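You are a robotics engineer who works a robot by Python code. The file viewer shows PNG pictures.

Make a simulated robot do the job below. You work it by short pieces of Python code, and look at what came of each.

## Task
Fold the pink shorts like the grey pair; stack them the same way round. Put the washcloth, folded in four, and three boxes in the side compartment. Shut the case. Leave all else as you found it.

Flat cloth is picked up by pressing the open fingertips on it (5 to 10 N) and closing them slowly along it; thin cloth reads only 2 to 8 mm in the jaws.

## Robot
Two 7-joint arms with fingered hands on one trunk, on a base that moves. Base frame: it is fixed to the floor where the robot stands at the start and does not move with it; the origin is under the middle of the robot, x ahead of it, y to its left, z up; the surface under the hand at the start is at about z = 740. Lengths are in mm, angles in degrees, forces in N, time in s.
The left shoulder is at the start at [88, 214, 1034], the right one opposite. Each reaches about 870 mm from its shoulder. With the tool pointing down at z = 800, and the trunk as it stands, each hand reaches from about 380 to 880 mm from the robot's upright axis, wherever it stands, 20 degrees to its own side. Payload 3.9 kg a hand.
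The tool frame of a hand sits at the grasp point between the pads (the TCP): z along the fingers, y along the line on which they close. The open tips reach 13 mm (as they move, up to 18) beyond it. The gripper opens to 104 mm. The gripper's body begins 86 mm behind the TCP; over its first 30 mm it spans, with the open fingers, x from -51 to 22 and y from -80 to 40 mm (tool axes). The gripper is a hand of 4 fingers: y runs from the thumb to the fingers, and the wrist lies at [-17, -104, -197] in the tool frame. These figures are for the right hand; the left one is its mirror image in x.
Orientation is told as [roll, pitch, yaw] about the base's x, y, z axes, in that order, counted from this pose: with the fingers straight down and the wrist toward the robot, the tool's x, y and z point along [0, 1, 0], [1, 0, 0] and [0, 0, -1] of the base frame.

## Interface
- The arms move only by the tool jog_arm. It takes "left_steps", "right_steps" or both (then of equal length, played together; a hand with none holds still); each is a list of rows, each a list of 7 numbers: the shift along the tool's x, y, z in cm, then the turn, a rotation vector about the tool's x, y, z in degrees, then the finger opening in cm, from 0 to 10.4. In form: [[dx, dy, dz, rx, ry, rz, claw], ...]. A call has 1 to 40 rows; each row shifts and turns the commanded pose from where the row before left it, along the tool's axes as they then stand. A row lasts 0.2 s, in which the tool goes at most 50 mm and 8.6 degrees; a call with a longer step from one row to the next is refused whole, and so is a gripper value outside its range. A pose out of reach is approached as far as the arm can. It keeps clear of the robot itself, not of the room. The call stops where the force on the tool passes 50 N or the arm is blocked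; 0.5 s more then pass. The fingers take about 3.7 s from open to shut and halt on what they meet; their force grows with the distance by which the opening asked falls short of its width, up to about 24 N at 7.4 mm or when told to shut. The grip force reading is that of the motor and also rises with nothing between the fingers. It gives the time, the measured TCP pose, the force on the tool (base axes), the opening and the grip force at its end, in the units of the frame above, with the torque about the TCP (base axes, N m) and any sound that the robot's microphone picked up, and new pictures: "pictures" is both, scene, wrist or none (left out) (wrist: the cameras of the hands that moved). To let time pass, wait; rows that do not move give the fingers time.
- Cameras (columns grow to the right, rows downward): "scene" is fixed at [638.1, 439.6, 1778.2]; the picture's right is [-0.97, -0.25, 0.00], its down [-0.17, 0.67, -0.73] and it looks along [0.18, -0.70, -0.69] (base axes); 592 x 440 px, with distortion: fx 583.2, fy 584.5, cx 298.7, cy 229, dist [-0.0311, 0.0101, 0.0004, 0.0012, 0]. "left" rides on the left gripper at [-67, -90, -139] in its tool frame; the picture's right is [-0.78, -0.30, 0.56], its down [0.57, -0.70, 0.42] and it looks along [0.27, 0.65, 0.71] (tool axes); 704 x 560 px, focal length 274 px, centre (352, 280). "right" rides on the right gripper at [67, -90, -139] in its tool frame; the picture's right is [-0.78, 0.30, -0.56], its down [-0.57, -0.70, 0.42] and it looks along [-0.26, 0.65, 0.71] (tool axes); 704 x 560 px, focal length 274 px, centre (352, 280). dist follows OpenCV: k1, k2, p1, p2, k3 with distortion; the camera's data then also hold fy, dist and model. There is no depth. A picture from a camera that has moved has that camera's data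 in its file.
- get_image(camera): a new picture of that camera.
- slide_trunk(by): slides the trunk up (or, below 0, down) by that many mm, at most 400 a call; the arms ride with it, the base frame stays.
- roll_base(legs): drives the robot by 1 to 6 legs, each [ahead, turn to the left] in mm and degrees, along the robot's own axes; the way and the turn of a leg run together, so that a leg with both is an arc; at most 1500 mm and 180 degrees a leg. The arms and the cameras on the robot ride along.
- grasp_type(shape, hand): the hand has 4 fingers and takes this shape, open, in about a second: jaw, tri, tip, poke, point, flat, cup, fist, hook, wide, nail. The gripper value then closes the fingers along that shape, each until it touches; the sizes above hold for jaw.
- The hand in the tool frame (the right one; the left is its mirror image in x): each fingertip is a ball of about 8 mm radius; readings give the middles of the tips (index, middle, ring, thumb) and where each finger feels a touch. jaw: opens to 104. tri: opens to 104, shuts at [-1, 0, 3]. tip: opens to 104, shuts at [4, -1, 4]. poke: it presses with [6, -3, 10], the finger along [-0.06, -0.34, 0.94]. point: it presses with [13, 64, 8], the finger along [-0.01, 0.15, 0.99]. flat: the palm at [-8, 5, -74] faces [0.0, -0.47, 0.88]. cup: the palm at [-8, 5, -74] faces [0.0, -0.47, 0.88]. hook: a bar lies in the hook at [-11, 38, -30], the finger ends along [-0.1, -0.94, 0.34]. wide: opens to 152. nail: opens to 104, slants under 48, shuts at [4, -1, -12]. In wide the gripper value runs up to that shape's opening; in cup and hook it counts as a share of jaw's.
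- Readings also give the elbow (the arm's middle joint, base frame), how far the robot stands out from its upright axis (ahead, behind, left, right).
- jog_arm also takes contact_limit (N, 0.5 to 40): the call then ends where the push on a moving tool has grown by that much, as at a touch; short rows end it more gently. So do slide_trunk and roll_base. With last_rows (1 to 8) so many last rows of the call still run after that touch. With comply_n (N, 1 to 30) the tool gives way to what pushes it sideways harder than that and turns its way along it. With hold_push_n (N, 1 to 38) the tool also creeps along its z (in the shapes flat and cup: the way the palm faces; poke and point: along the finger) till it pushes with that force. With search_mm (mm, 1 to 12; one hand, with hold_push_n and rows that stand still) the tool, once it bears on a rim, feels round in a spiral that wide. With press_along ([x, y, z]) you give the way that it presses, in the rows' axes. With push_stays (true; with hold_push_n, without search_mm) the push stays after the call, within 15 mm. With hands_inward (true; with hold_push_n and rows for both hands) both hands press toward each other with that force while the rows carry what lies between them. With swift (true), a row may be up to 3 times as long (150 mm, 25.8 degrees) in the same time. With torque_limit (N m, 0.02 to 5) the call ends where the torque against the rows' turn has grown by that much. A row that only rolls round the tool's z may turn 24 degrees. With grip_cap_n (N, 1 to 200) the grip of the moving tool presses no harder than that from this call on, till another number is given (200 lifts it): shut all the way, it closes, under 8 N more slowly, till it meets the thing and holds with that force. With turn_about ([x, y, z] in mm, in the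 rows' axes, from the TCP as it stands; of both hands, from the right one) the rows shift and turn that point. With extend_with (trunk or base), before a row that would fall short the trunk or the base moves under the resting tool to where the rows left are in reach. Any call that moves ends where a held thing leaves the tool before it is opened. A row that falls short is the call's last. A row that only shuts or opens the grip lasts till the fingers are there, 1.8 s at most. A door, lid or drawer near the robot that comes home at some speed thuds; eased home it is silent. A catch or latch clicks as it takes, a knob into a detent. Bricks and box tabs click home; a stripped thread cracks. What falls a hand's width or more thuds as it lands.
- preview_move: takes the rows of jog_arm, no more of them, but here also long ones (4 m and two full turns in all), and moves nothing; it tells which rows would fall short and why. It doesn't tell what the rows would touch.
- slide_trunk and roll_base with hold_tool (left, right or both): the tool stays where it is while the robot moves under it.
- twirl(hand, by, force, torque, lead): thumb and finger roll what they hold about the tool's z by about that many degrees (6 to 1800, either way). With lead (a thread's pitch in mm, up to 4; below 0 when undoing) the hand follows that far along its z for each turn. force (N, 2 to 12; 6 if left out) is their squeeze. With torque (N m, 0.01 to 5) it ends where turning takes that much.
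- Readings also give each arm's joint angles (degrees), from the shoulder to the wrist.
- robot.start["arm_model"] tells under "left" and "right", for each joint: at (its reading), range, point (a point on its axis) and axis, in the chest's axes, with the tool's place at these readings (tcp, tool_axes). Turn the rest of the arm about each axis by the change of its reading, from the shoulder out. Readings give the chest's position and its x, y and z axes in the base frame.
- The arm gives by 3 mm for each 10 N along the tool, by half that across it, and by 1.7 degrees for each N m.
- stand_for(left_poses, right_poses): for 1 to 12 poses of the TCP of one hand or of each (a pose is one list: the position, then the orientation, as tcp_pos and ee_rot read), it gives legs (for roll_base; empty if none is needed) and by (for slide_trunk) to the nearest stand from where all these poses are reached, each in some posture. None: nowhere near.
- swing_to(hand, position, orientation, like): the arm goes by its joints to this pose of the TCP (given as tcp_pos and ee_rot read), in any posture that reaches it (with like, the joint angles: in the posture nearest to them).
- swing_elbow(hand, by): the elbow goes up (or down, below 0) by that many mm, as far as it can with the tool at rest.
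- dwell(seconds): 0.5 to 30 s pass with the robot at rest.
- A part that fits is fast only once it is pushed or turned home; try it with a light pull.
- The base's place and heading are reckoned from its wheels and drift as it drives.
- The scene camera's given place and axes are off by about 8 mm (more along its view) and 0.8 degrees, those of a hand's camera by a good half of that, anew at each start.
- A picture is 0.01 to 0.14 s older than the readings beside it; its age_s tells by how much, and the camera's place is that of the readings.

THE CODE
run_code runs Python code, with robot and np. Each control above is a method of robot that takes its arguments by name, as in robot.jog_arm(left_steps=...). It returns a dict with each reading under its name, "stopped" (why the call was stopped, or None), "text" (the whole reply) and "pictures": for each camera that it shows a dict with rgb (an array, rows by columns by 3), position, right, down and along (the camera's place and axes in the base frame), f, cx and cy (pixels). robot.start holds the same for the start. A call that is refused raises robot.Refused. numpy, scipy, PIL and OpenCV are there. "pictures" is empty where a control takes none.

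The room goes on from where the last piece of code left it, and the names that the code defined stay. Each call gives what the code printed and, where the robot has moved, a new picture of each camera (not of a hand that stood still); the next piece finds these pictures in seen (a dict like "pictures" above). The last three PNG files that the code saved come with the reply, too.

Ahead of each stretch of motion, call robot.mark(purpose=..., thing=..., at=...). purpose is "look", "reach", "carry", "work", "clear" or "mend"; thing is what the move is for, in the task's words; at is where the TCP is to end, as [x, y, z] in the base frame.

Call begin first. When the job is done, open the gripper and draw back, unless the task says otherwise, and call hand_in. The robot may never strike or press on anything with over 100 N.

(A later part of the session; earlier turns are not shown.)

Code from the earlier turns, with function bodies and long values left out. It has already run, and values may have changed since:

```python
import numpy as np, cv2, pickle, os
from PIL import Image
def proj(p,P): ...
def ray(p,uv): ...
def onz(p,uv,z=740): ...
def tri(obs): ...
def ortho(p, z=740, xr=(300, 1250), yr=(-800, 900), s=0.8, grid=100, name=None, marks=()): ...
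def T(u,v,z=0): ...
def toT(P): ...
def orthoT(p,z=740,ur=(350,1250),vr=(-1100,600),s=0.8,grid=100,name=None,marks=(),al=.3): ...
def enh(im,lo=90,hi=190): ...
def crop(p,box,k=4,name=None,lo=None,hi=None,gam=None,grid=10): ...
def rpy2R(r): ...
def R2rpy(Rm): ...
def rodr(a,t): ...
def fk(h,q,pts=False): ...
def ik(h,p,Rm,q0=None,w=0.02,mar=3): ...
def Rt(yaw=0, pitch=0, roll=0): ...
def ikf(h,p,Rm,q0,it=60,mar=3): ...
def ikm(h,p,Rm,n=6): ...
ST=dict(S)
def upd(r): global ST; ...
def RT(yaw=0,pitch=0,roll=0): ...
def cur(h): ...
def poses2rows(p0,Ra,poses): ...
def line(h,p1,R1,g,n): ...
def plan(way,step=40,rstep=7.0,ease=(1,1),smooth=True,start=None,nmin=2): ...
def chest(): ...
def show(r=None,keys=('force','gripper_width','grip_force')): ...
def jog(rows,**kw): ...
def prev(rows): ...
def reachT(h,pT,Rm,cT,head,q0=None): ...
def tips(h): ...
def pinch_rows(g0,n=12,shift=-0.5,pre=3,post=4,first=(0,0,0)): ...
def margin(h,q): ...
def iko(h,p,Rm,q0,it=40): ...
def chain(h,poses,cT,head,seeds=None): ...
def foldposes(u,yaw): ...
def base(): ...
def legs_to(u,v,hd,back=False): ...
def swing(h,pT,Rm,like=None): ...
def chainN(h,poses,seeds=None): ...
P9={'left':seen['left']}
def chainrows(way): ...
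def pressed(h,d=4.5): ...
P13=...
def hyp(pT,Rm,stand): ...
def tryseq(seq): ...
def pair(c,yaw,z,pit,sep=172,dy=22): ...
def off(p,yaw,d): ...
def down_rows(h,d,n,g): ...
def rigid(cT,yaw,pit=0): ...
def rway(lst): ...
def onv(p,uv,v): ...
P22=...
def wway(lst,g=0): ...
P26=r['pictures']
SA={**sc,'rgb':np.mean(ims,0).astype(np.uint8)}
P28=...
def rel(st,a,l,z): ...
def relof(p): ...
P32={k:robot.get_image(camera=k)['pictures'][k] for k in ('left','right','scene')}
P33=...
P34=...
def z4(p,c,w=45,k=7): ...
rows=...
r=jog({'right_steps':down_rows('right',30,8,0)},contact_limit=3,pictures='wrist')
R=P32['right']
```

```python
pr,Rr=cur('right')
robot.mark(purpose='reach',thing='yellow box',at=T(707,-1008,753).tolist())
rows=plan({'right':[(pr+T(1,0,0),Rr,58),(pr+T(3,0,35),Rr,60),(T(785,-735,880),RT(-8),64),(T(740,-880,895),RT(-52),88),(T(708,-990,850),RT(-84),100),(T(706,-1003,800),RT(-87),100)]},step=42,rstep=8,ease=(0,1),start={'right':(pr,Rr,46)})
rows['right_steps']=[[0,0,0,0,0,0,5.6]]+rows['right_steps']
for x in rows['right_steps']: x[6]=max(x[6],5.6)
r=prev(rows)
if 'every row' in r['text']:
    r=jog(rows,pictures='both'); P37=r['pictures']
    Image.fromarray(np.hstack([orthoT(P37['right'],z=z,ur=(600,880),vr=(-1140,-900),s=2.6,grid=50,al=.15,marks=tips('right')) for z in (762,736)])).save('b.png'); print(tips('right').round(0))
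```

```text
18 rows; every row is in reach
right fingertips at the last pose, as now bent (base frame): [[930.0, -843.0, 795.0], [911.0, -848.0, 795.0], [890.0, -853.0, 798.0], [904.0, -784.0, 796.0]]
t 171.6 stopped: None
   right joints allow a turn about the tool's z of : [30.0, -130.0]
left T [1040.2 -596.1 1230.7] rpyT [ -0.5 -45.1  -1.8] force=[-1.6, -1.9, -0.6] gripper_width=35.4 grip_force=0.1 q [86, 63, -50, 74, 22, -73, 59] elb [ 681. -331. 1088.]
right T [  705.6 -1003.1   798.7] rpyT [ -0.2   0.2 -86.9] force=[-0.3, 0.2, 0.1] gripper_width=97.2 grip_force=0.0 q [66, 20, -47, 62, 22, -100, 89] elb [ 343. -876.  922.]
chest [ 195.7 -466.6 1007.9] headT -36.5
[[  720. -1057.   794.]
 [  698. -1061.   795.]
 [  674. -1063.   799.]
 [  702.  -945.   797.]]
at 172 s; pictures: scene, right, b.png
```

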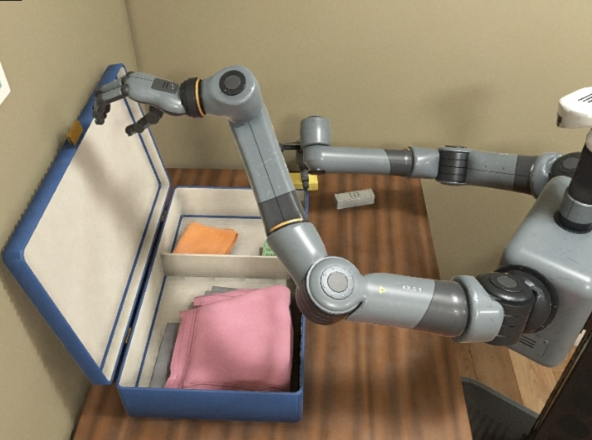

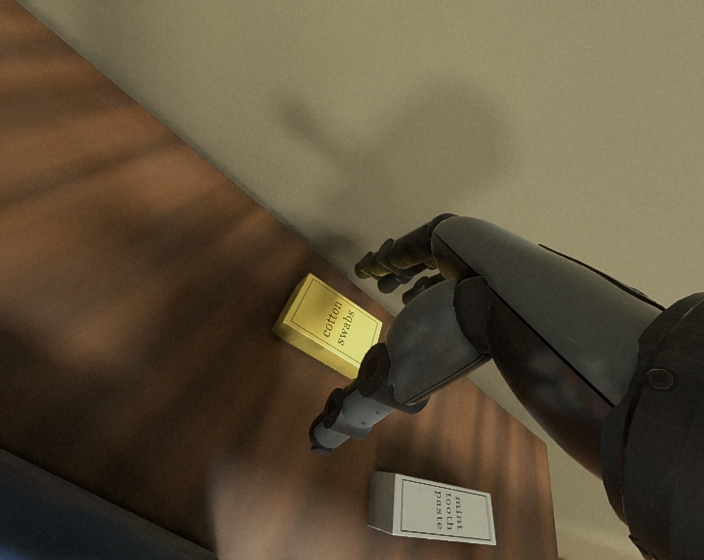

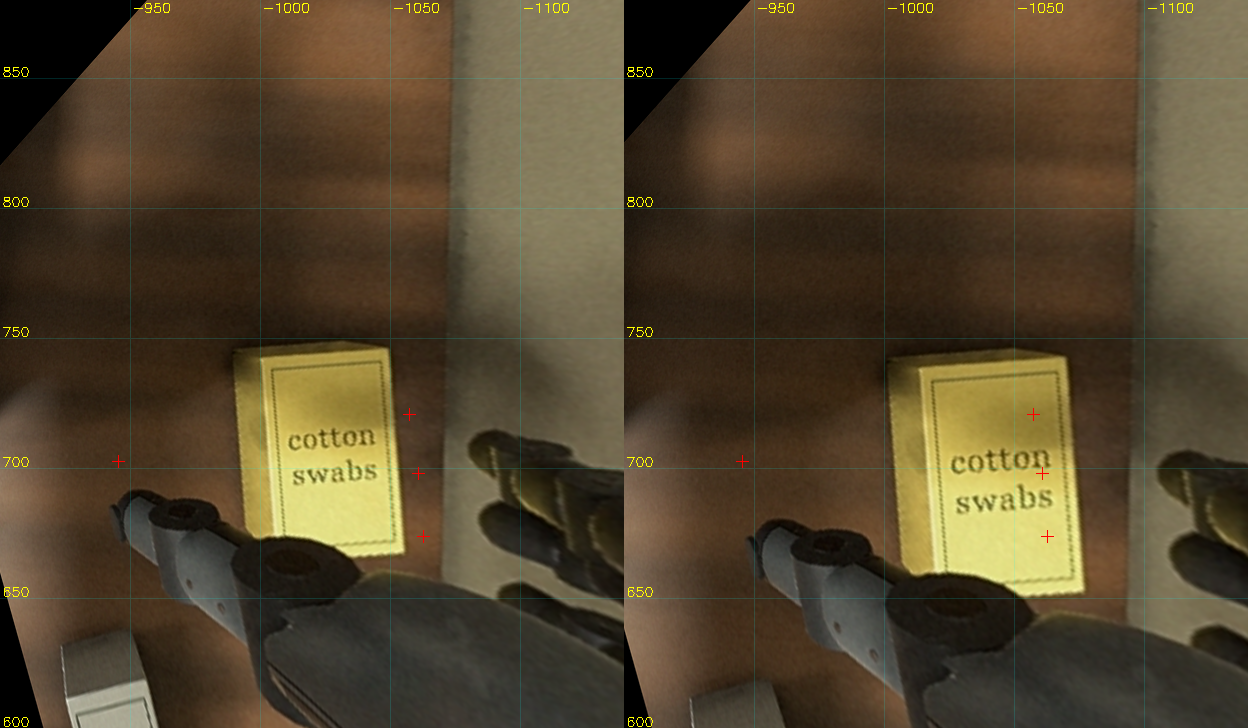

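```python
rows=plan({'right':[(T(710,-1012,775),RT(-86),100),(T(711,-1012,754),RT(-86),100)]},step=14)
r=jog(rows,contact_limit=6)
if not r['stopped']:
    r=jog({'right_steps':[[0,0,0,0,0,0,0]]*2},grip_cap_n=8,pictures='wrist'); P38=r['pictures']
    Image.fromarray(np.hstack([orthoT(P38['right'],z=762,ur=(500,780),vr=(-1110,-870),s=2.6,grid=50,al=.15,marks=tips('right')),orthoT(P37['right'],z=762,ur=(500,780),vr=(-1110,-870),s=2.6,grid=50,al=.15)])).save('b.png'); print(tips('right').round(0))
```

```text
t 174.1 stopped: None
   right joints allow a turn about the tool's z of : [20.0, -120.0]
left T [1040.3 -596.  1230.6] rpyT [ -0.5 -45.1  -1.8] force=[-1.7, -2.1, -0.7] gripper_width=35.4 grip_force=0.0 q [86, 63, -50, 74, 22, -73, 59] elb [ 681. -331. 1088.]
right T [  711.4 -1012.    753.6] rpyT [  0.1  -0.2 -85.9] force=[0.0, 0.1, 0.4] gripper_width=97.2 grip_force=0.2 q [64, 18, -49, 58, 21, -94, 89] elb [ 341. -869.  908.]
chest [ 195.8 -466.6 1007.9] headT -36.5
t 177.1 stopped: None
   left_mean force : [-1.71, -2.02, -0.65]
   right_mean force : [-0.17, 0.18, 0.14]
   right_touch : [[10.9, 23.4, 4.7], [-11.3, 23.1, 4.5], [-32.2, 22.1, -0.7], [0.2, -25.5, 3.8]]
   right joints allow a turn about the tool's z of : [20.0, -120.0]
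left T [1040.4 -596.1 1230.6] rpyT [ -0.5 -45.1  -1.8] force=[-1.6, -2.0, -0.7] gripper_width=35.4 grip_force=0.0 q [86, 63, -50, 74, 22, -73, 59] elb [ 681. -331. 1088.]
right T [  711.3 -1012.3   754. ] rpyT [  0.1   0.  -86. ] force=[-0.2, 0.2, 0.2] gripper_width=45.2 grip_force=8.2 q [64, 18, -49, 58, 21, -94, 89] elb [ 342. -869.  909.]
chest [ 195.7 -466.7 1007.9] headT -36.5
[[  722. -1041.   750.]
 [  703. -1042.   749.]
 [  682. -1043.   754.]
 [  709.  -979.   751.]]
at 177 s; pictures: scene, right, b.png
```

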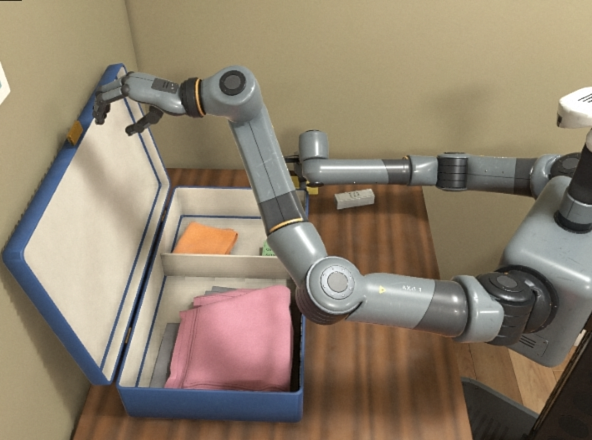

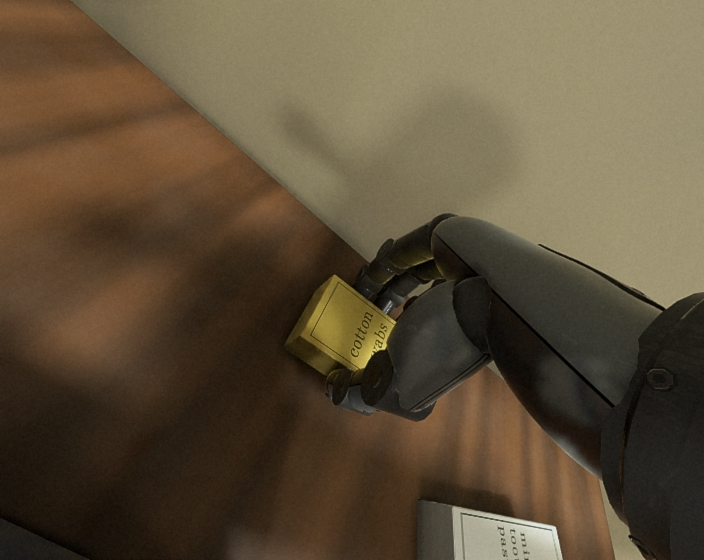

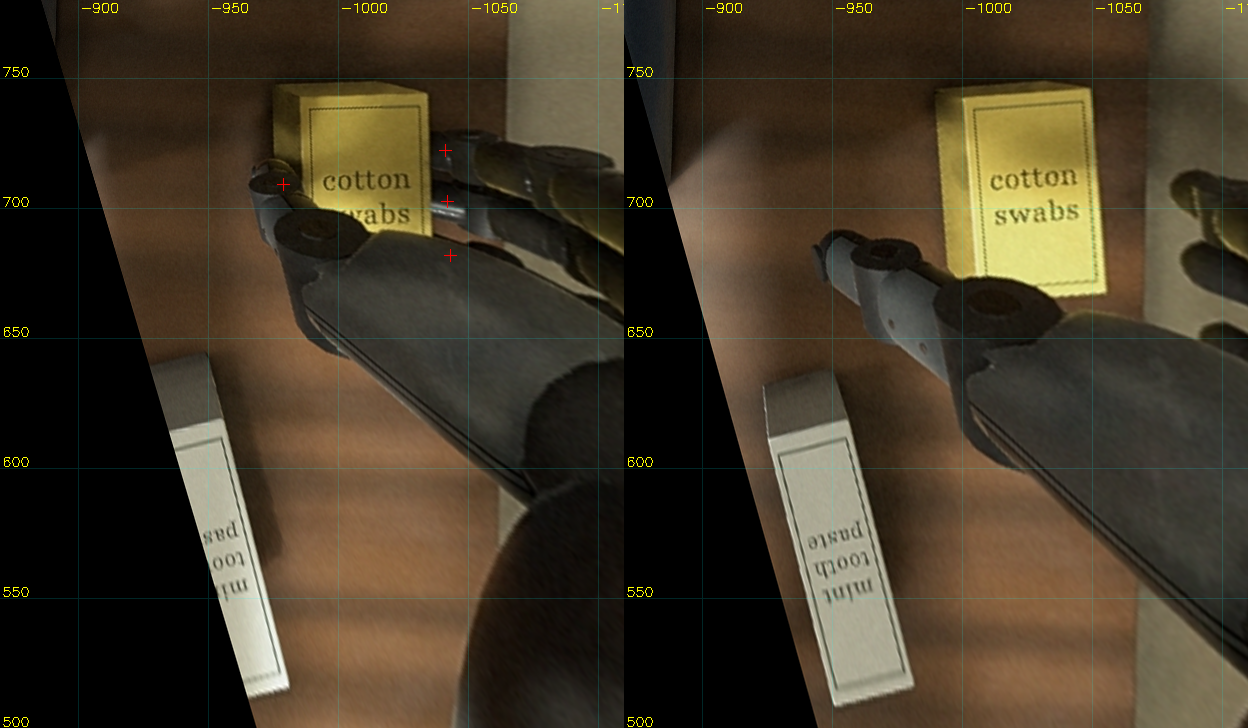

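```python
robot.mark(purpose='carry',thing='yellow box',at=T(783,-812,759).tolist())
rows=plan({'right':[(T(712,-1006,800),RT(-86),0),(T(722,-965,880),RT(-70),0),(T(765,-850,895),RT(-20),0),(T(783,-813,860),RT(-1),0),(T(783,-812,775),RT(-1),0)]},step=42,rstep=8)
r=prev(rows)
if 'every row' in r['text']:
    r=jog(rows,pictures='wrist'); P39=r['pictures']
    if not r['stopped'] and np.linalg.norm(r['right_force'])<3:
        r=jog({'right_steps':down_rows('right',20,6,0)},contact_limit=2.5,pictures='wrist'); P40=r['pictures']
        orthoT(P40['right'],z=766,ur=(680,960),vr=(-920,-640),s=2.6,grid=50,al=.15,name='b.png')
```

```text
16 rows; every row is in reach
right fingertips at the last pose, as now bent (base frame): [[973.0, -600.0, 771.0], [976.0, -619.0, 771.0], [980.0, -640.0, 775.0], [913.0, -621.0, 772.0]]
t 180.7 stopped: None
   right_touch : [[9.6, 24.6, 4.2], [-10.9, 23.0, 4.2], [-31.2, 21.3, -0.4], [0.4, -25.4, 3.4]]
   right joints allow a turn about the tool's z of : [90.0, -50.0]
left T [1040.3 -596.2 1230.7] rpyT [ -0.5 -45.1  -1.8] force=[-1.8, -2.0, -0.5] gripper_width=35.4 grip_force=0.0 q [87, 63, -50, 74, 22, -73, 59] elb [ 681. -331. 1088.]
right T [ 782.8 -811.2  774.7] rpyT [-0.1  0.1 -1.1] force=[-0.2, 0.2, -0.3] gripper_width=45.2 grip_force=7.7 q [62, 18, -49, 77, 44, -68, 24] elb [ 337. -869.  899.]
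chest [ 195.8 -466.7 1007. ] headT -36.5
t 182.5 stopped: stopped in row 6 (right hand): the force on the tool changed by as much as was asked; the commanded pose now lies on the row's line, as far along as the tool got
   right_touch : [[9.7, 23.6, 3.7], [-11.2, 23.0, 3.8], [-31.4, 22.5, 0.0], [0.1, -26.7, 3.0]]
   right joints allow a turn about the tool's z of : [90.0, -50.0]
   stopped in row 6 (right hand) : the force on the tool changed by as much as was asked; the commanded pose now lies on the row's line, as far along as the tool got
left T [1040.2 -596.  1230.6] rpyT [ -0.5 -45.1  -1.8] force=[-1.8, -1.9, -0.6] gripper_width=35.4 grip_force=0.0 q [87, 63, -50, 74, 22, -73, 59] elb [ 681. -331. 1087.]
right T [ 782.9 -811.6  760.5] rpyT [-0.1  0.1 -1.2] force=[0.1, 0.0, 0.6] gripper_width=45.2 grip_force=7.7 q [61, 18, -50, 76, 44, -67, 24] elb [ 336. -867.  893.]
chest [ 195.8 -466.6 1006.9] headT -36.5
at 182 s; pictures: scene, right, b.png
```

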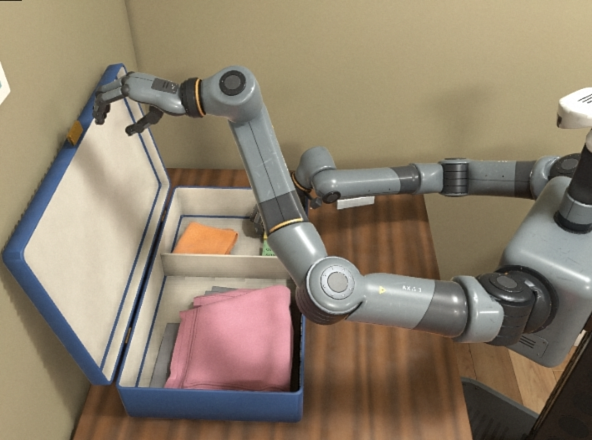

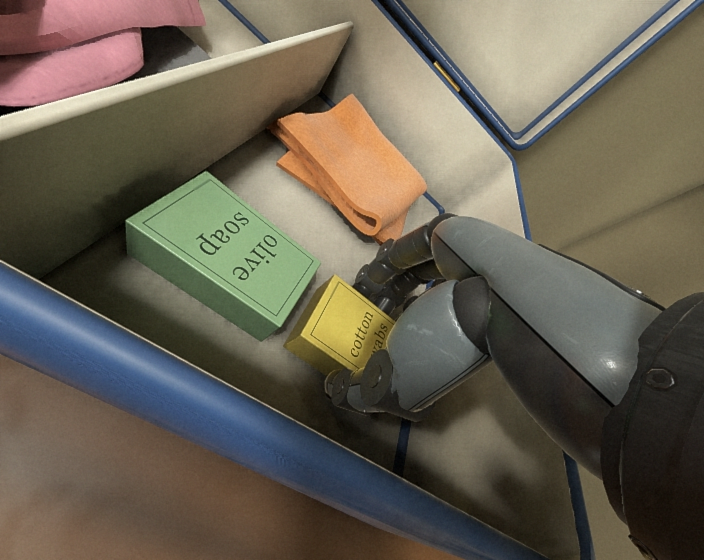

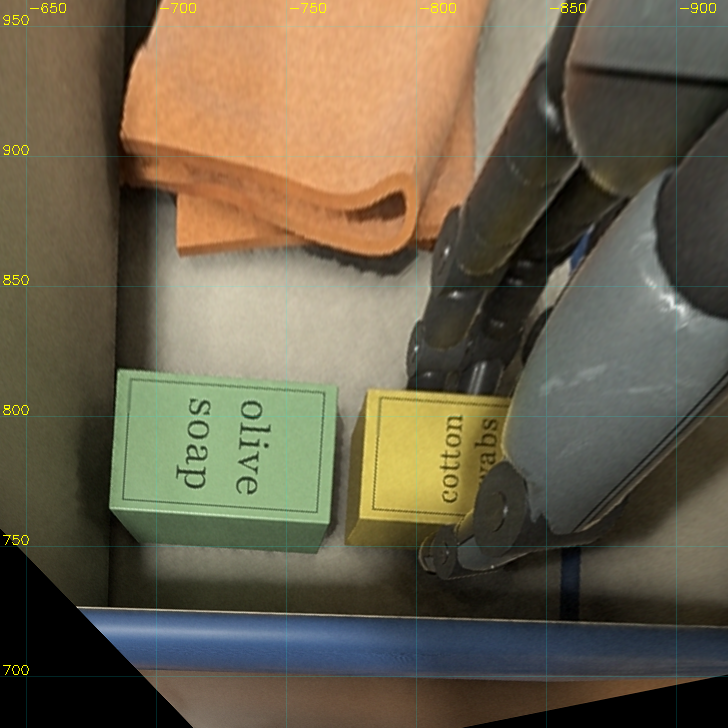

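```python
pr,Rr=cur('right')
robot.mark(purpose='reach',thing='white box',at=T(570,-951,757).tolist())
rows=plan({'right':[(pr+T(2,0,35),Rr,58),(T(780,-815,875),RT(-6),58),(T(680,-885,895),RT(-42),60),(T(580,-945,840),RT(-73),62),(T(570,-951,790),RT(-76),62)]},step=42,rstep=8,ease=(1,1),start={'right':(pr,Rr,57)})
rows['right_steps']=[[0,0,0,0,0,0,5.7]]+rows['right_steps']
r=prev(rows)
if 'every row' in r['text']:
    r=jog(rows,pictures='wrist'); P41=r['pictures']
    orthoT(P41['right'],z=762,ur=(470,690),vr=(-1060,-850),s=3,grid=50,al=.15,marks=tips('right'),name='b.png'); print(tips('right').round(0))
```

```text
16 rows; every row is in reach
right fingertips at the last pose, as now bent (base frame): [[791.0, -821.0, 785.0], [773.0, -830.0, 785.0], [754.0, -838.0, 789.0], [755.0, -769.0, 786.0]]
t 186.9 stopped: None
   right joints allow a turn about the tool's z of : [70.0, -260.0]
left T [1040.2 -596.2 1230.6] rpyT [ -0.5 -45.1  -1.8] force=[-1.7, -2.2, -0.7] gripper_width=35.4 grip_force=0.1 q [87, 63, -50, 74, 22, -73, 59] elb [ 681. -330. 1088.]
right T [ 570.  -951.8  788.6] rpyT [  0.    0.  -75.8] force=[-0.3, 0.1, 0.2] gripper_width=60.4 grip_force=0.0 q [41, 37, -41, 111, 19, -112, 86] elb [ 213. -922.  850.]
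chest [ 195.7 -466.7 1006.9] headT -36.5
[[ 590. -986.  785.]
 [ 569. -991.  785.]
 [ 547. -997.  789.]
 [ 561. -915.  786.]]
at 187 s; pictures: scene, right, b.png
```

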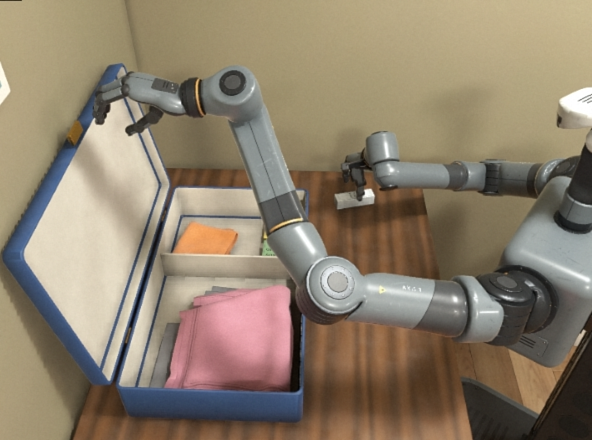

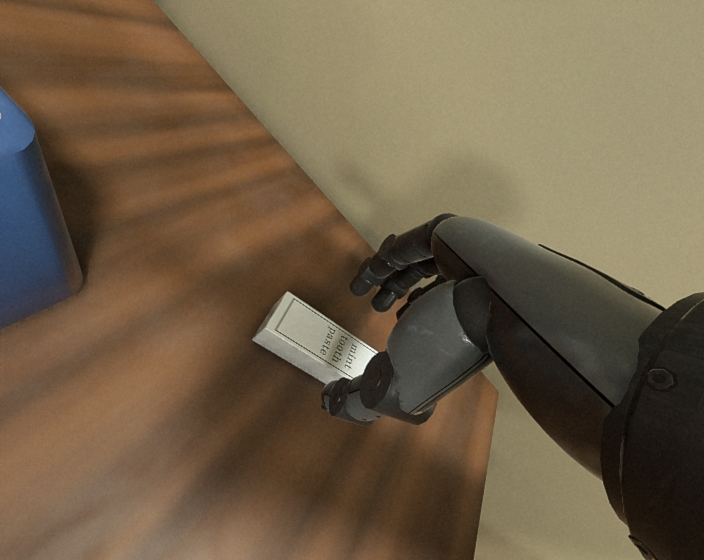

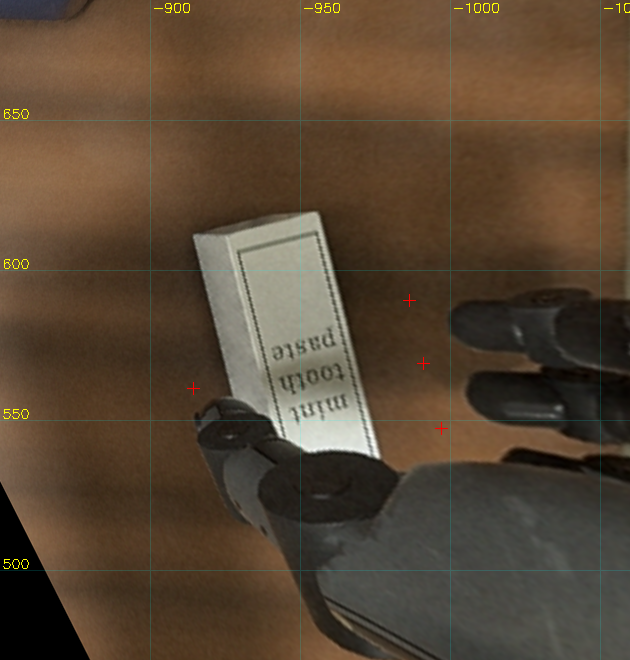

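```python
rows=plan({'right':[(T(570,-952,756),RT(-76),52)]},step=14)
r=jog(rows)
r=jog({'right_steps':[[0,0,0,0,0,0,0]]*2},grip_cap_n=8)
if all(t is not None for t in r.get('right_touch',[None])):
    robot.mark(purpose='carry',thing='white box',at=T(853,-740,761).tolist())
    rows=plan({'right':[(T(574,-950,800),RT(-76),0),(T(640,-905,885),RT(-52),0),(T(790,-790,900),RT(-14),0),(T(852,-742,860),RT(-2),0),(T(854,-740,790),RT(-2),0)]},step=42,rstep=8)
    r=prev(rows)
    if 'every row' in r['text']:
        r=jog(rows,pictures='wrist'); P42=r['pictures']; print(tips('right').round(0))
        Image.fromarray(np.hstack([orthoT(P42['right'],z=z,ur=(720,960),vr=(-880,-640),s=2.8,grid=50,al=.15,marks=tips('right')) for z in (766,796)])).save('b.png')
```

```text
t 188.2 stopped: None
   right joints allow a turn about the tool's z of : [10.0, -260.0]
left T [1040.2 -596.2 1230.6] rpyT [ -0.5 -45.1  -1.8] force=[-1.7, -2.1, -0.6] gripper_width=35.4 grip_force=0.0 q [87, 63, -50, 74, 22, -73, 59] elb [ 681. -330. 1088.]
right T [ 570.9 -951.5  756.5] rpyT [ -0.1   0.  -76.2] force=[0.0, 0.1, 0.2] gripper_width=50.3 grip_force=0.1 q [39, 36, -43, 109, 17, -108, 88] elb [ 205. -916.  839.]
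chest [ 195.8 -466.7 1006.9] headT -36.5
t 190.2 stopped: None
   left_mean force : [-1.79, -2.13, -0.62]
   right_mean force : [0.0, 0.07, 0.4]
   right_touch : [[9.0, 15.2, 4.3], [-11.0, 14.1, 3.8], [-31.8, 13.2, -1.1], [-0.4, -18.5, 3.0]]
   right joints allow a turn about the tool's z of : [10.0, -260.0]
left T [1040.3 -596.1 1230.7] rpyT [ -0.5 -45.1  -1.8] force=[-1.8, -2.1, -0.6] gripper_width=35.4 grip_force=0.0 q [87, 63, -50, 74, 22, -73, 59] elb [ 681. -330. 1088.]
right T [ 571.  -951.5  756.8] rpyT [  0.    0.  -76.2] force=[0.0, 0.1, 0.3] gripper_width=27.4 grip_force=8.1 q [39, 36, -43, 109, 17, -109, 88] elb [ 205. -916.  839.]
chest [ 195.8 -466.7 1006.9] headT -36.5
15 rows; every row is in reach
right fingertips at the last pose, as now bent (base frame): [[1016.0, -516.0, 786.0], [1019.0, -535.0, 786.0], [1022.0, -555.0, 790.0], [974.0, -533.0, 787.0]]
t 193.6 stopped: None
   right_touch : [[8.7, 15.1, 3.8], [-11.0, 14.1, 4.4], [-30.8, 12.9, 0.3], [-0.4, -17.3, 3.4]]
   right joints allow a turn about the tool's z of : [40.0, -30.0]
left T [1040.2 -596.3 1230.7] rpyT [ -0.5 -45.1  -1.8] force=[-1.9, -2.1, -0.7] gripper_width=35.4 grip_force=0.2 q [87, 63, -50, 74, 22, -73, 59] elb [ 681. -330. 1088.]
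right T [ 853.5 -739.7  789.6] rpyT [ 0.   0.1 -1.7] force=[-0.3, 0.0, -0.2] gripper_width=27.4 grip_force=8.0 q [75, 1, -51, 51, 45, -63, 24] elb [ 402. -790.  944.]
chest [ 195.8 -466.7 1007. ] headT -36.5
[[ 875. -732.  786.]
 [ 873. -752.  785.]
 [ 872. -772.  789.]
 [ 830. -739.  786.]]
at 194 s; pictures: scene, right, b.png
```

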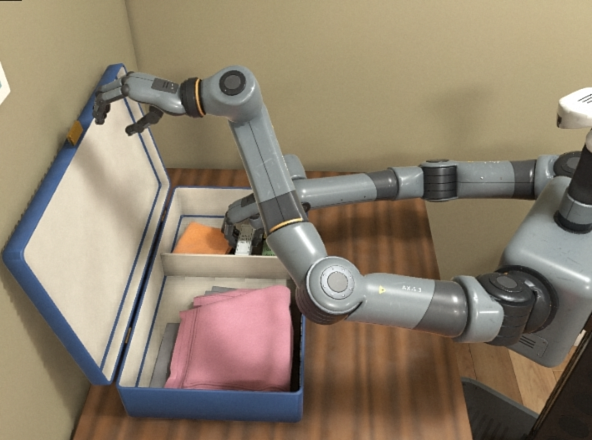

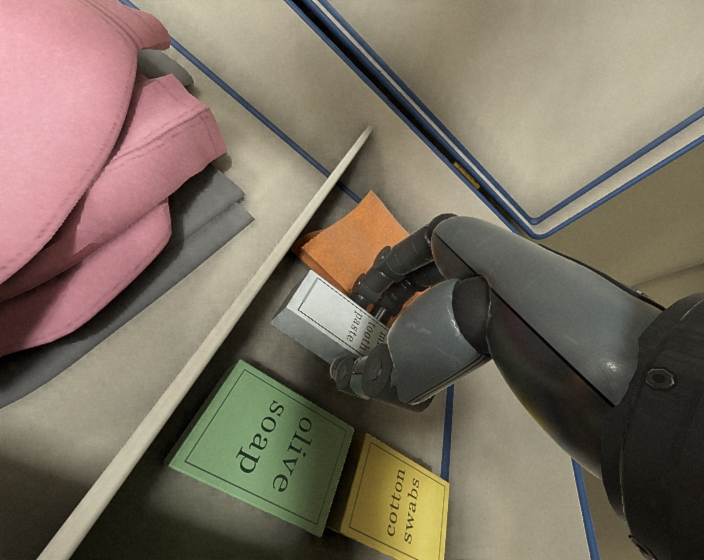

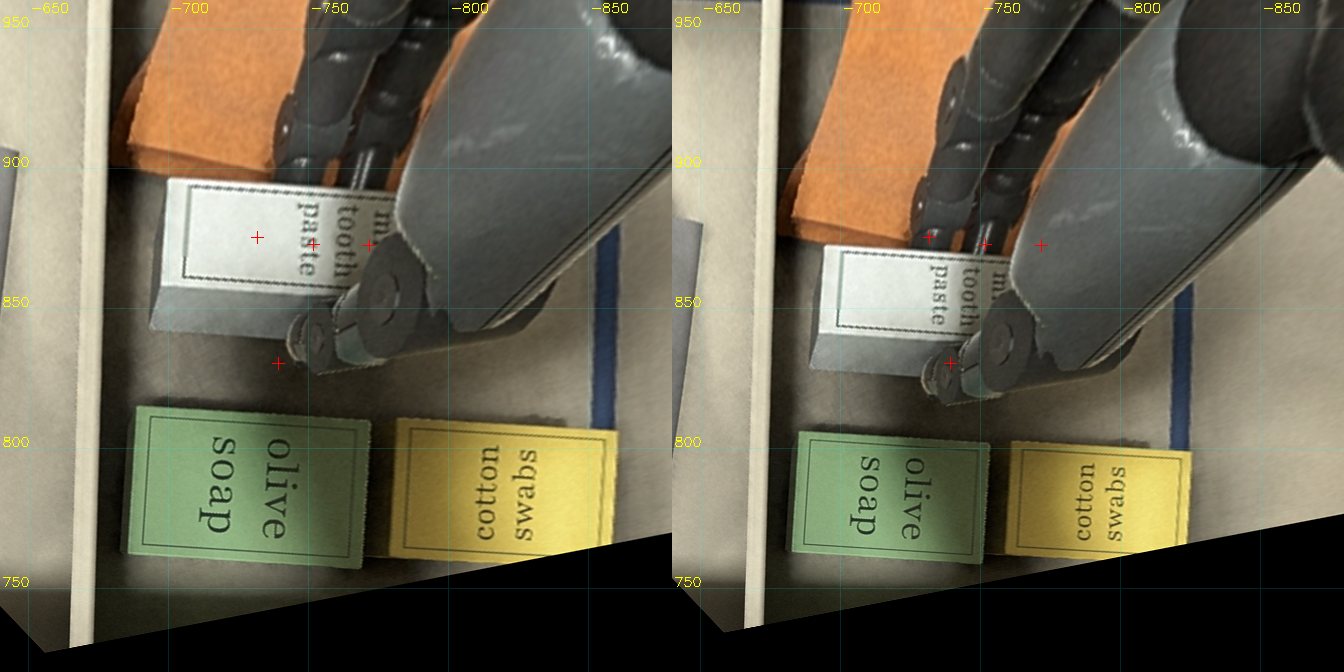

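```python
r=jog({'right_steps':down_rows('right',34,9,0)},contact_limit=2.5)
pr,Rr=cur('right')
if toT(pr)[2]<766:
    robot.mark(purpose='clear',thing='white box',at=T(585,-925,930).tolist())
    rows=plan({'right':[(pr+T(0,0,30),Rr,37),(T(845,-745,870),RT(-3),42),(T(720,-840,925),RT(-12),50),(T(585,-925,930),RT(-20),60)]},step=42,rstep=8,start={'right':(pr,Rr,36)})
    rows['right_steps']=[[0,0,0,0,0,0,3.6]]+rows['right_steps']
    r=prev(rows)
    if 'every row' in r['text']:
        r=jog(rows,pictures='both'); P43=r['pictures']; crop(P43['scene'],(140,150,340,300),5,'c.png')
        P43['left']=robot.get_image(camera='left')['pictures']['left']
```

```text
t 196.0 stopped: stopped in row 9 (right hand): the force on the tool changed by as much as was asked; the commanded pose now lies on the row's line, as far along as the tool got
   right_touch : [[9.3, 14.7, 4.7], [-11.4, 14.4, 3.8], [-30.9, 12.8, 0.4], [0.4, -17.7, 3.4]]
   right joints allow a turn about the tool's z of : [40.0, -30.0]
   stopped in row 9 (right hand) : the force on the tool changed by as much as was asked; the commanded pose now lies on the row's line, as far along as the tool got
left T [1040.2 -596.  1230.6] rpyT [ -0.5 -45.1  -1.8] force=[-1.6, -2.1, -0.5] gripper_width=35.4 grip_force=0.0 q [87, 63, -50, 74, 22, -73, 59] elb [ 681. -330. 1087.]
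right T [ 853.2 -738.8  761.8] rpyT [ 0.1  0.  -1.7] force=[0.2, -0.1, 0.1] gripper_width=27.4 grip_force=8.3 q [74, 1, -54, 50, 45, -60, 25] elb [ 400. -788.  935.]
chest [ 195.8 -466.6 1006.9] headT -36.5
14 rows; every row is in reach
right fingertips at the last pose, as now bent (base frame): [[799.0, -763.0, 925.0], [795.0, -783.0, 925.0], [792.0, -803.0, 929.0], [753.0, -766.0, 926.0]]
t 200.0 stopped: None
   right joints allow a turn about the tool's z of : [160.0, -150.0]
left T [1040.3 -596.2 1230.6] rpyT [ -0.5 -45.1  -1.8] force=[-1.8, -2.1, -0.8] gripper_width=35.4 grip_force=0.1 q [87, 63, -50, 74, 22, -73, 59] elb [ 681. -332. 1087.]
right T [ 583.6 -924.4  929.6] rpyT [ -0.2  -0.3 -20.3] force=[-0.1, 0.2, -0.1] gripper_width=59.2 grip_force=0.0 q [49, 45, -23, 118, 52, -98, 38] elb [ 208. -955.  908.]
chest [ 195.8 -466.8 1006.1] headT -36.5
at 200 s; pictures: scene, right, c.png
```

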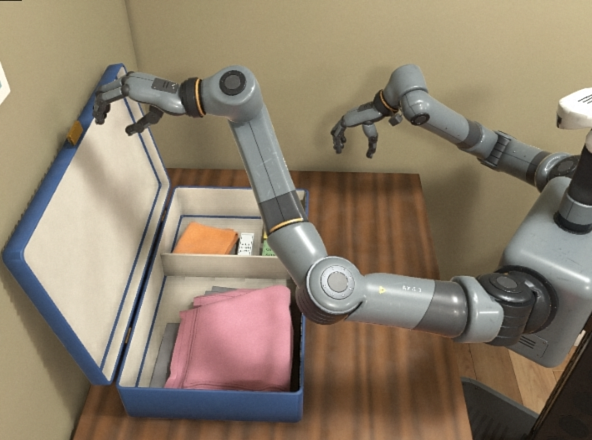

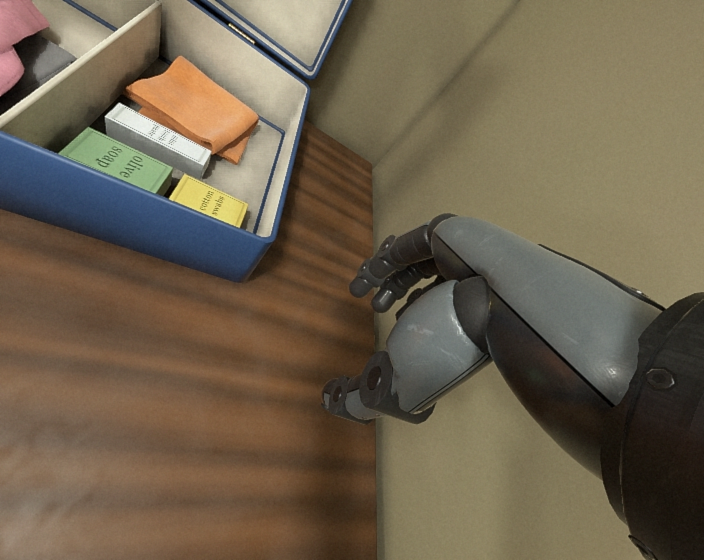

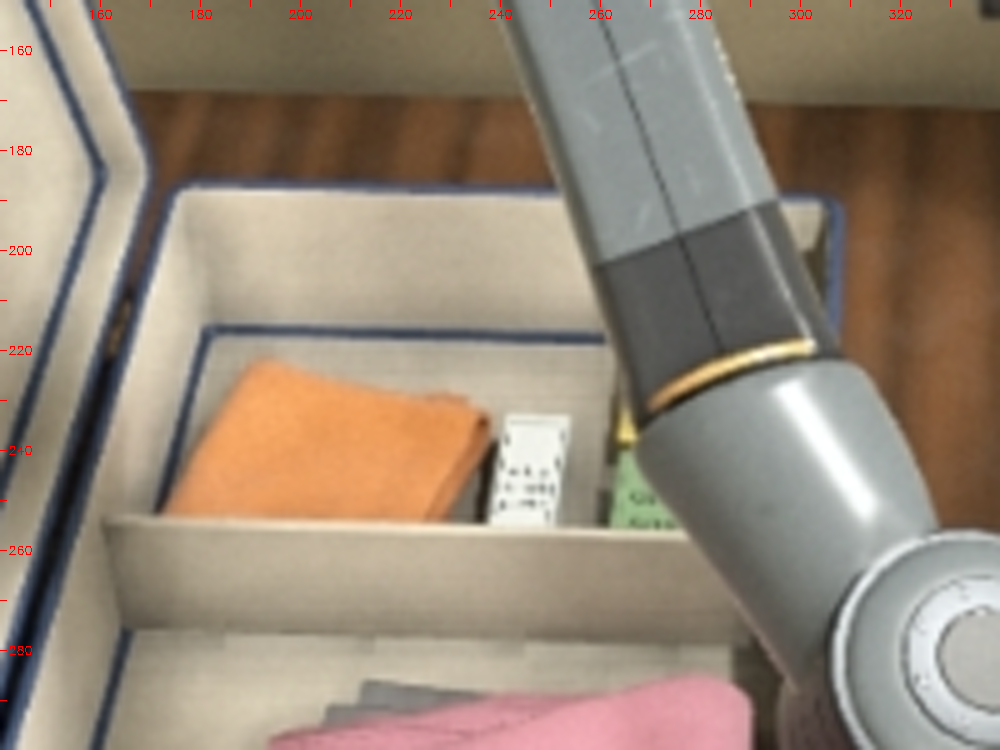

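```python
crop(P43['left'],(330,280,450,380),8,'a.png',grid=5)
Image.fromarray(np.hstack([crop(P34['left'],(400,100,520,220),6),crop(P33['left'],(250,50,460,240),720/190)[:720]])).save('b.png')
crop(P34['left'],(0,0,100,100),7,'c.png',grid=5,gam=1.5);
```

```text
at 200 s; pictures: a.png, b.png, c.png
```

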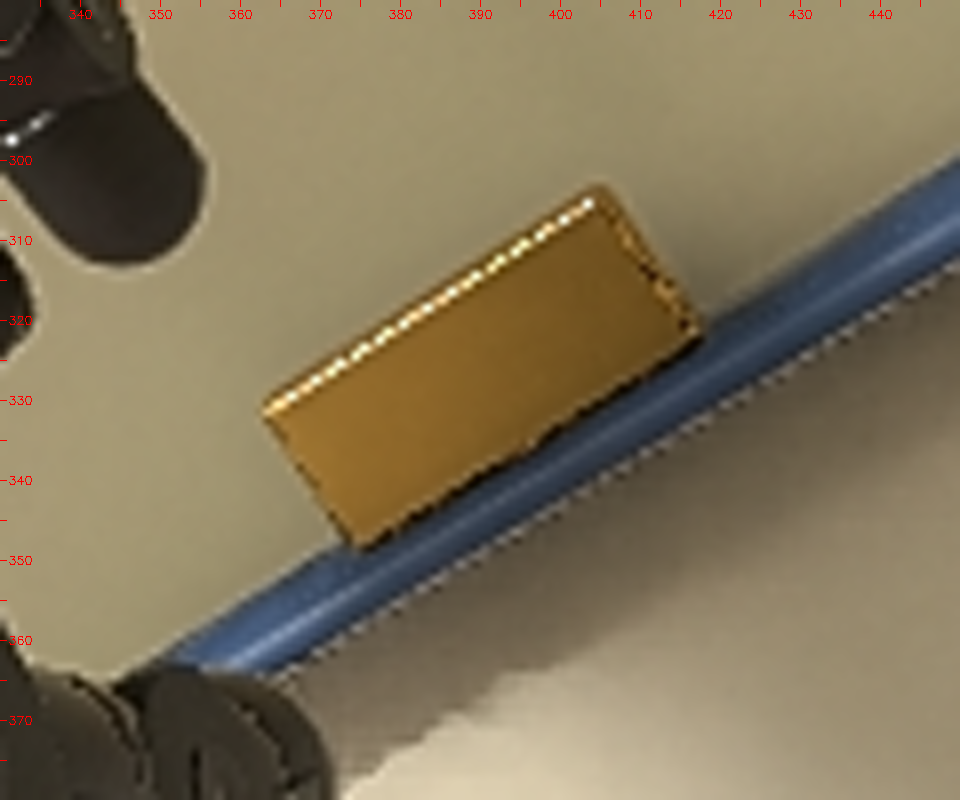

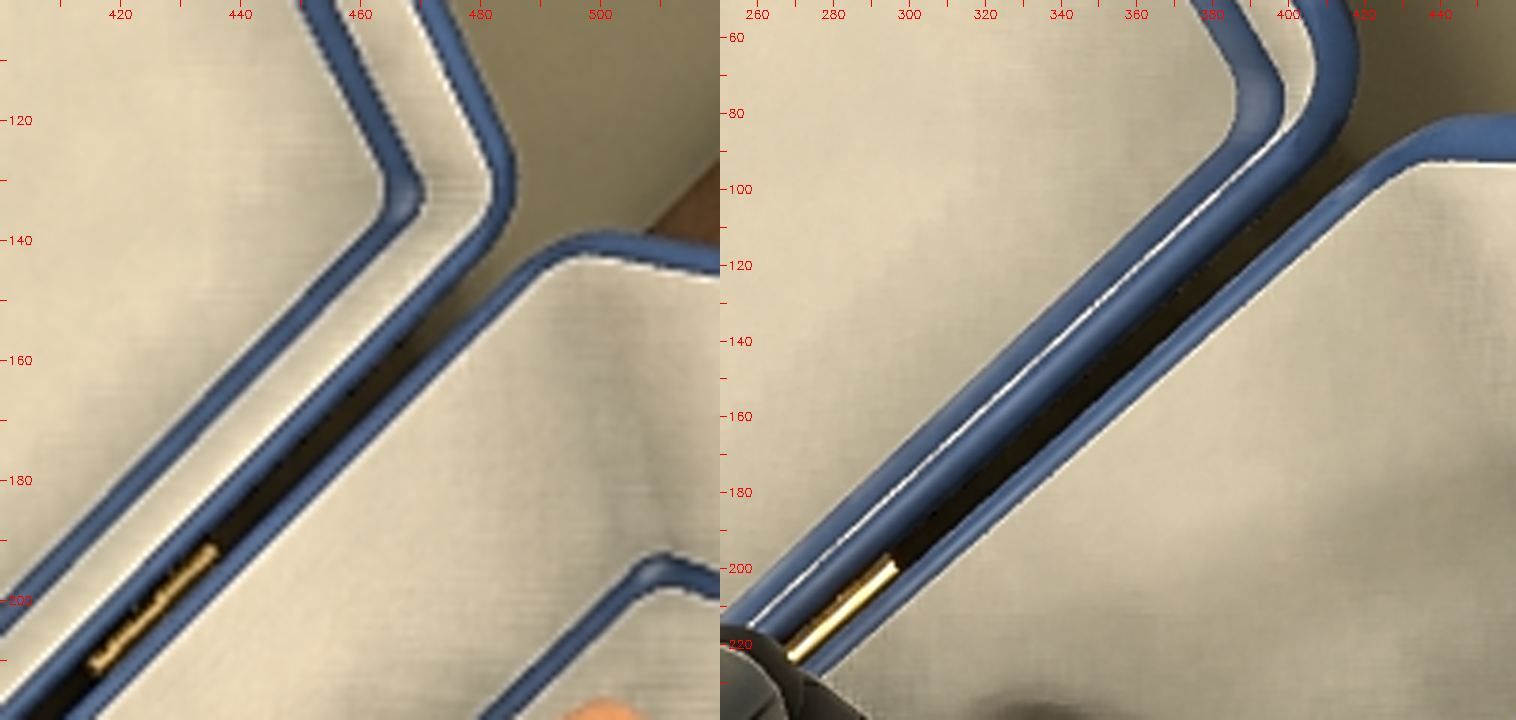

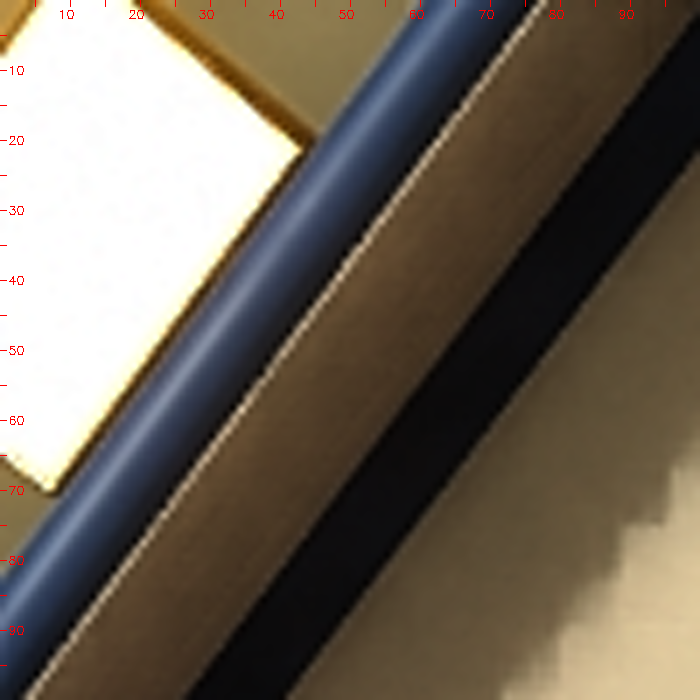

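```python
A,B,C,D=P43['left'],P34['left'],P33['left'],P32['left']
print([toT(p['position']).round(0) for p in (A,B,C,D)])
for n,o in {'tab base R':[(A,(418,321.5)),(B,(46,19.5))],'tab base L':[(A,(374,349)),(B,(7,71))],'tab top R':[(A,(405.5,303.5)),(B,(14,-4.5))],
  'hinge end':[(B,(435.5,191.5)),(C,(295.5,199)),(D,(364,226.5))],'hinge other':[(B,(415,211.5)),(D,(347.5,243.5))],
  'rim FR in':[(B,(496,143)),(C,(433,93.5)),(D,(413,189))],'lid FR in':[(B,(482,133)),(C,(407,77))]}.items():
    X,e=tri(o);print(n,toT(X).round(1),e)
print('table corner',toT(onz(D,(483,122),738)).round(0),toT(onz(B,(557,87),738)).round(0),toT(onz(B,(510,138),738)).round(0),toT(onz(P43['right'],(372,165),736)).round(0))
# scene, in the plane of the tab's left edge and of the lid's left side
for uv in ((67.7,137.5),(64.5,139),(72.5,145.5)): print(uv,onv(SA,uv,-542).round(0))
for uv in ((22,253),(2,252),(111,383),(92,383),(117,386)): print(uv,onv(SA,uv,-277).round(0))
print('wall',toT(onz(SA,(84,383),736)).round(0),toT(onz(SA,(72,438),736)).round(0))
```

```text
[array([ 876., -657., 1265.]), array([ 765., -660., 1094.]), array([ 872., -830.,  884.]), array([ 716., -759., 1129.])]
tab base R [1119.2 -626.9 1188.2] [0.7, 0.7]
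tab base L [1120.2 -577.2 1188.5] [0.2, 0.2]
tab top R [1125.2 -625.7 1206.7] [0.3, 0.3]
hinge end [1050.4 -793.8  845.7] [0.3, 2.0, 1.7]
hinge other [1055.6 -758.   844. ] [0.5, 0.5]
rim FR in [1033.4 -885.9  840.6] [1.6, 0.3, 1.6]
lid FR in [1055.3 -886.8  852.1] [1.7, 1.7]
table corner [ 1123. -1107.   738.] [ 1132. -1109.   738.] [1128. -993.  738.] [ 1116. -1109.   736.]
(67.7, 137.5) [1144. -542. 1202.]
(64.5, 139) [1150. -542. 1199.]
(72.5, 145.5) [1140. -542. 1185.]
(22, 253) [1129. -277. 1189.]
(2, 252) [1157. -277. 1190.]
(111, 383) [1076. -277.  853.]
(92, 383) [1112. -277.  851.]
(117, 386) [1067. -277.  844.]
wall [1177. -346.  736.] [1165. -228.  736.]
at 200 s; pictures: none, as the robot has not moved
```

```python
LY=-2.2; HV=-605.; HU=1059.; HZ=845.
def lidpt(phi,r,n):
    f=np.radians(phi); a=-r*np.cos(f)+n*np.sin(f); z=r*np.sin(f)+n*np.cos(f)
    return T(*off((HU,HV),LY,a),HZ+z)
def hookpose(phi,r,n,p,g,yaw=LY):
    Rm=RT(yaw,p); return (lidpt(phi,r,n)-Rm@np.array([0,g/2+7.5,4]),Rm,g)
def pinchpose(phi,r,n,p,yaw=LY):
    Rm=RT(yaw,p); return (lidpt(phi,r,n)-Rm@np.array([0,2,2.5]),Rm,0)
print(ST['left_fingertips'])
seq=[hookpose(99.4,385,-10,55,60),hookpose(99.4,383,19,55,60),hookpose(99.4,359,19,55,60),hookpose(93,360,18,42,48),hookpose(87,361,18,22,30)]
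seq+=[pinchpose(f,359,7,p) for f,p in ((87,22),(75,28),(60,36),(45,45),(30,54),(15,62),(0,68))]
r=prev(chainrows({'left':seq}))
for s in seq: print(toT(s[0]).round(0),end=' ')
```

```text
[[-7.9, 25.0, 3.8], [11.2, 26.3, 3.9], [31.7, 25.8, -0.2], [-0.4, -27.3, 3.2]]
12 rows; every row is in reach
left fingertips at the last pose, as now bent (base frame): [[827.0, -425.0, 873.0], [823.0, -406.0, 873.0], [816.0, -386.0, 875.0], [805.0, -420.0, 825.0]]
[1087. -606. 1198.] [1115. -607. 1191.] [1112. -607. 1168.] [1070. -605. 1185.] [1036. -604. 1202.] [1044. -604. 1205.] [ 970. -602. 1195.] [ 883. -598. 1160.] [ 807. -595. 1104.] [ 749. -593. 1030.] [ 711. -592.  944.] [ 697. -591.  851.]
at 200 s; pictures: scene
```

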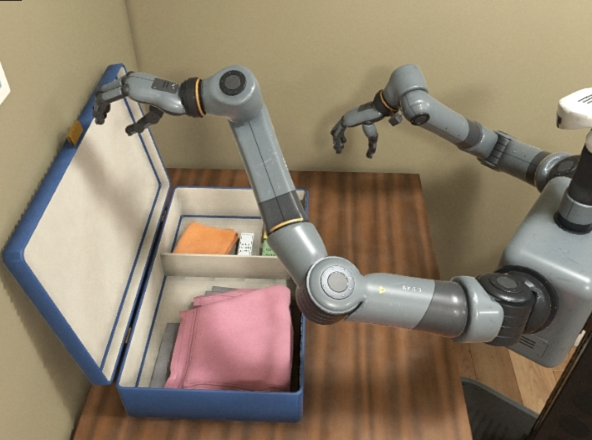

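```python
robot.mark(purpose='reach',thing='case lid',at=seq[2][0].tolist())
rows=plan({'left':[hookpose(99.4,392,-25,54,58),hookpose(99.4,385,14,55,60)]},step=22,rstep=6)
r=jog(rows,pictures='both'); P44=r['pictures']; print(tips('left').round(0))
crop(P44['left'],(290,220,450,380),5,'a.png',grid=10); crop(P44['scene'],(40,90,160,180),7,'b.png',grid=10)
A2=P44['left']; print(proj(A2,np.array([T(1125.2,-625.7,1206.7),T(1126,-577,1207),T(1119.2,-626.9,1188.2)])).round(1))
```

```text
t 201.9 stopped: None
   left joints allow a turn about the tool's z of : [80.0, -50.0]
left T [1110.7 -607.4 1193.5] rpyT [  0.3 -55.1  -2.3] force=[-2.4, -2.6, -0.8] gripper_width=60.4 grip_force=0.1 q [82, 58, -54, 60, 6, -55, 69] elb [ 686. -351. 1060.]
right T [ 583.8 -924.6  929.5] rpyT [ -0.2  -0.3 -20.3] force=[0.0, 0.3, 0.0] gripper_width=59.2 grip_force=0.0 q [49, 45, -23, 118, 52, -98, 38] elb [ 208. -955.  908.]
chest [ 195.7 -466.9 1006.1] headT -36.5
[[1135. -618. 1221.]
 [1136. -598. 1223.]
 [1134. -575. 1224.]
 [1092. -607. 1161.]]
[[365.  298.5]
 [311.5 335.9]
 [380.8 321.9]]
at 202 s; pictures: scene, left, a.png, b.png
```

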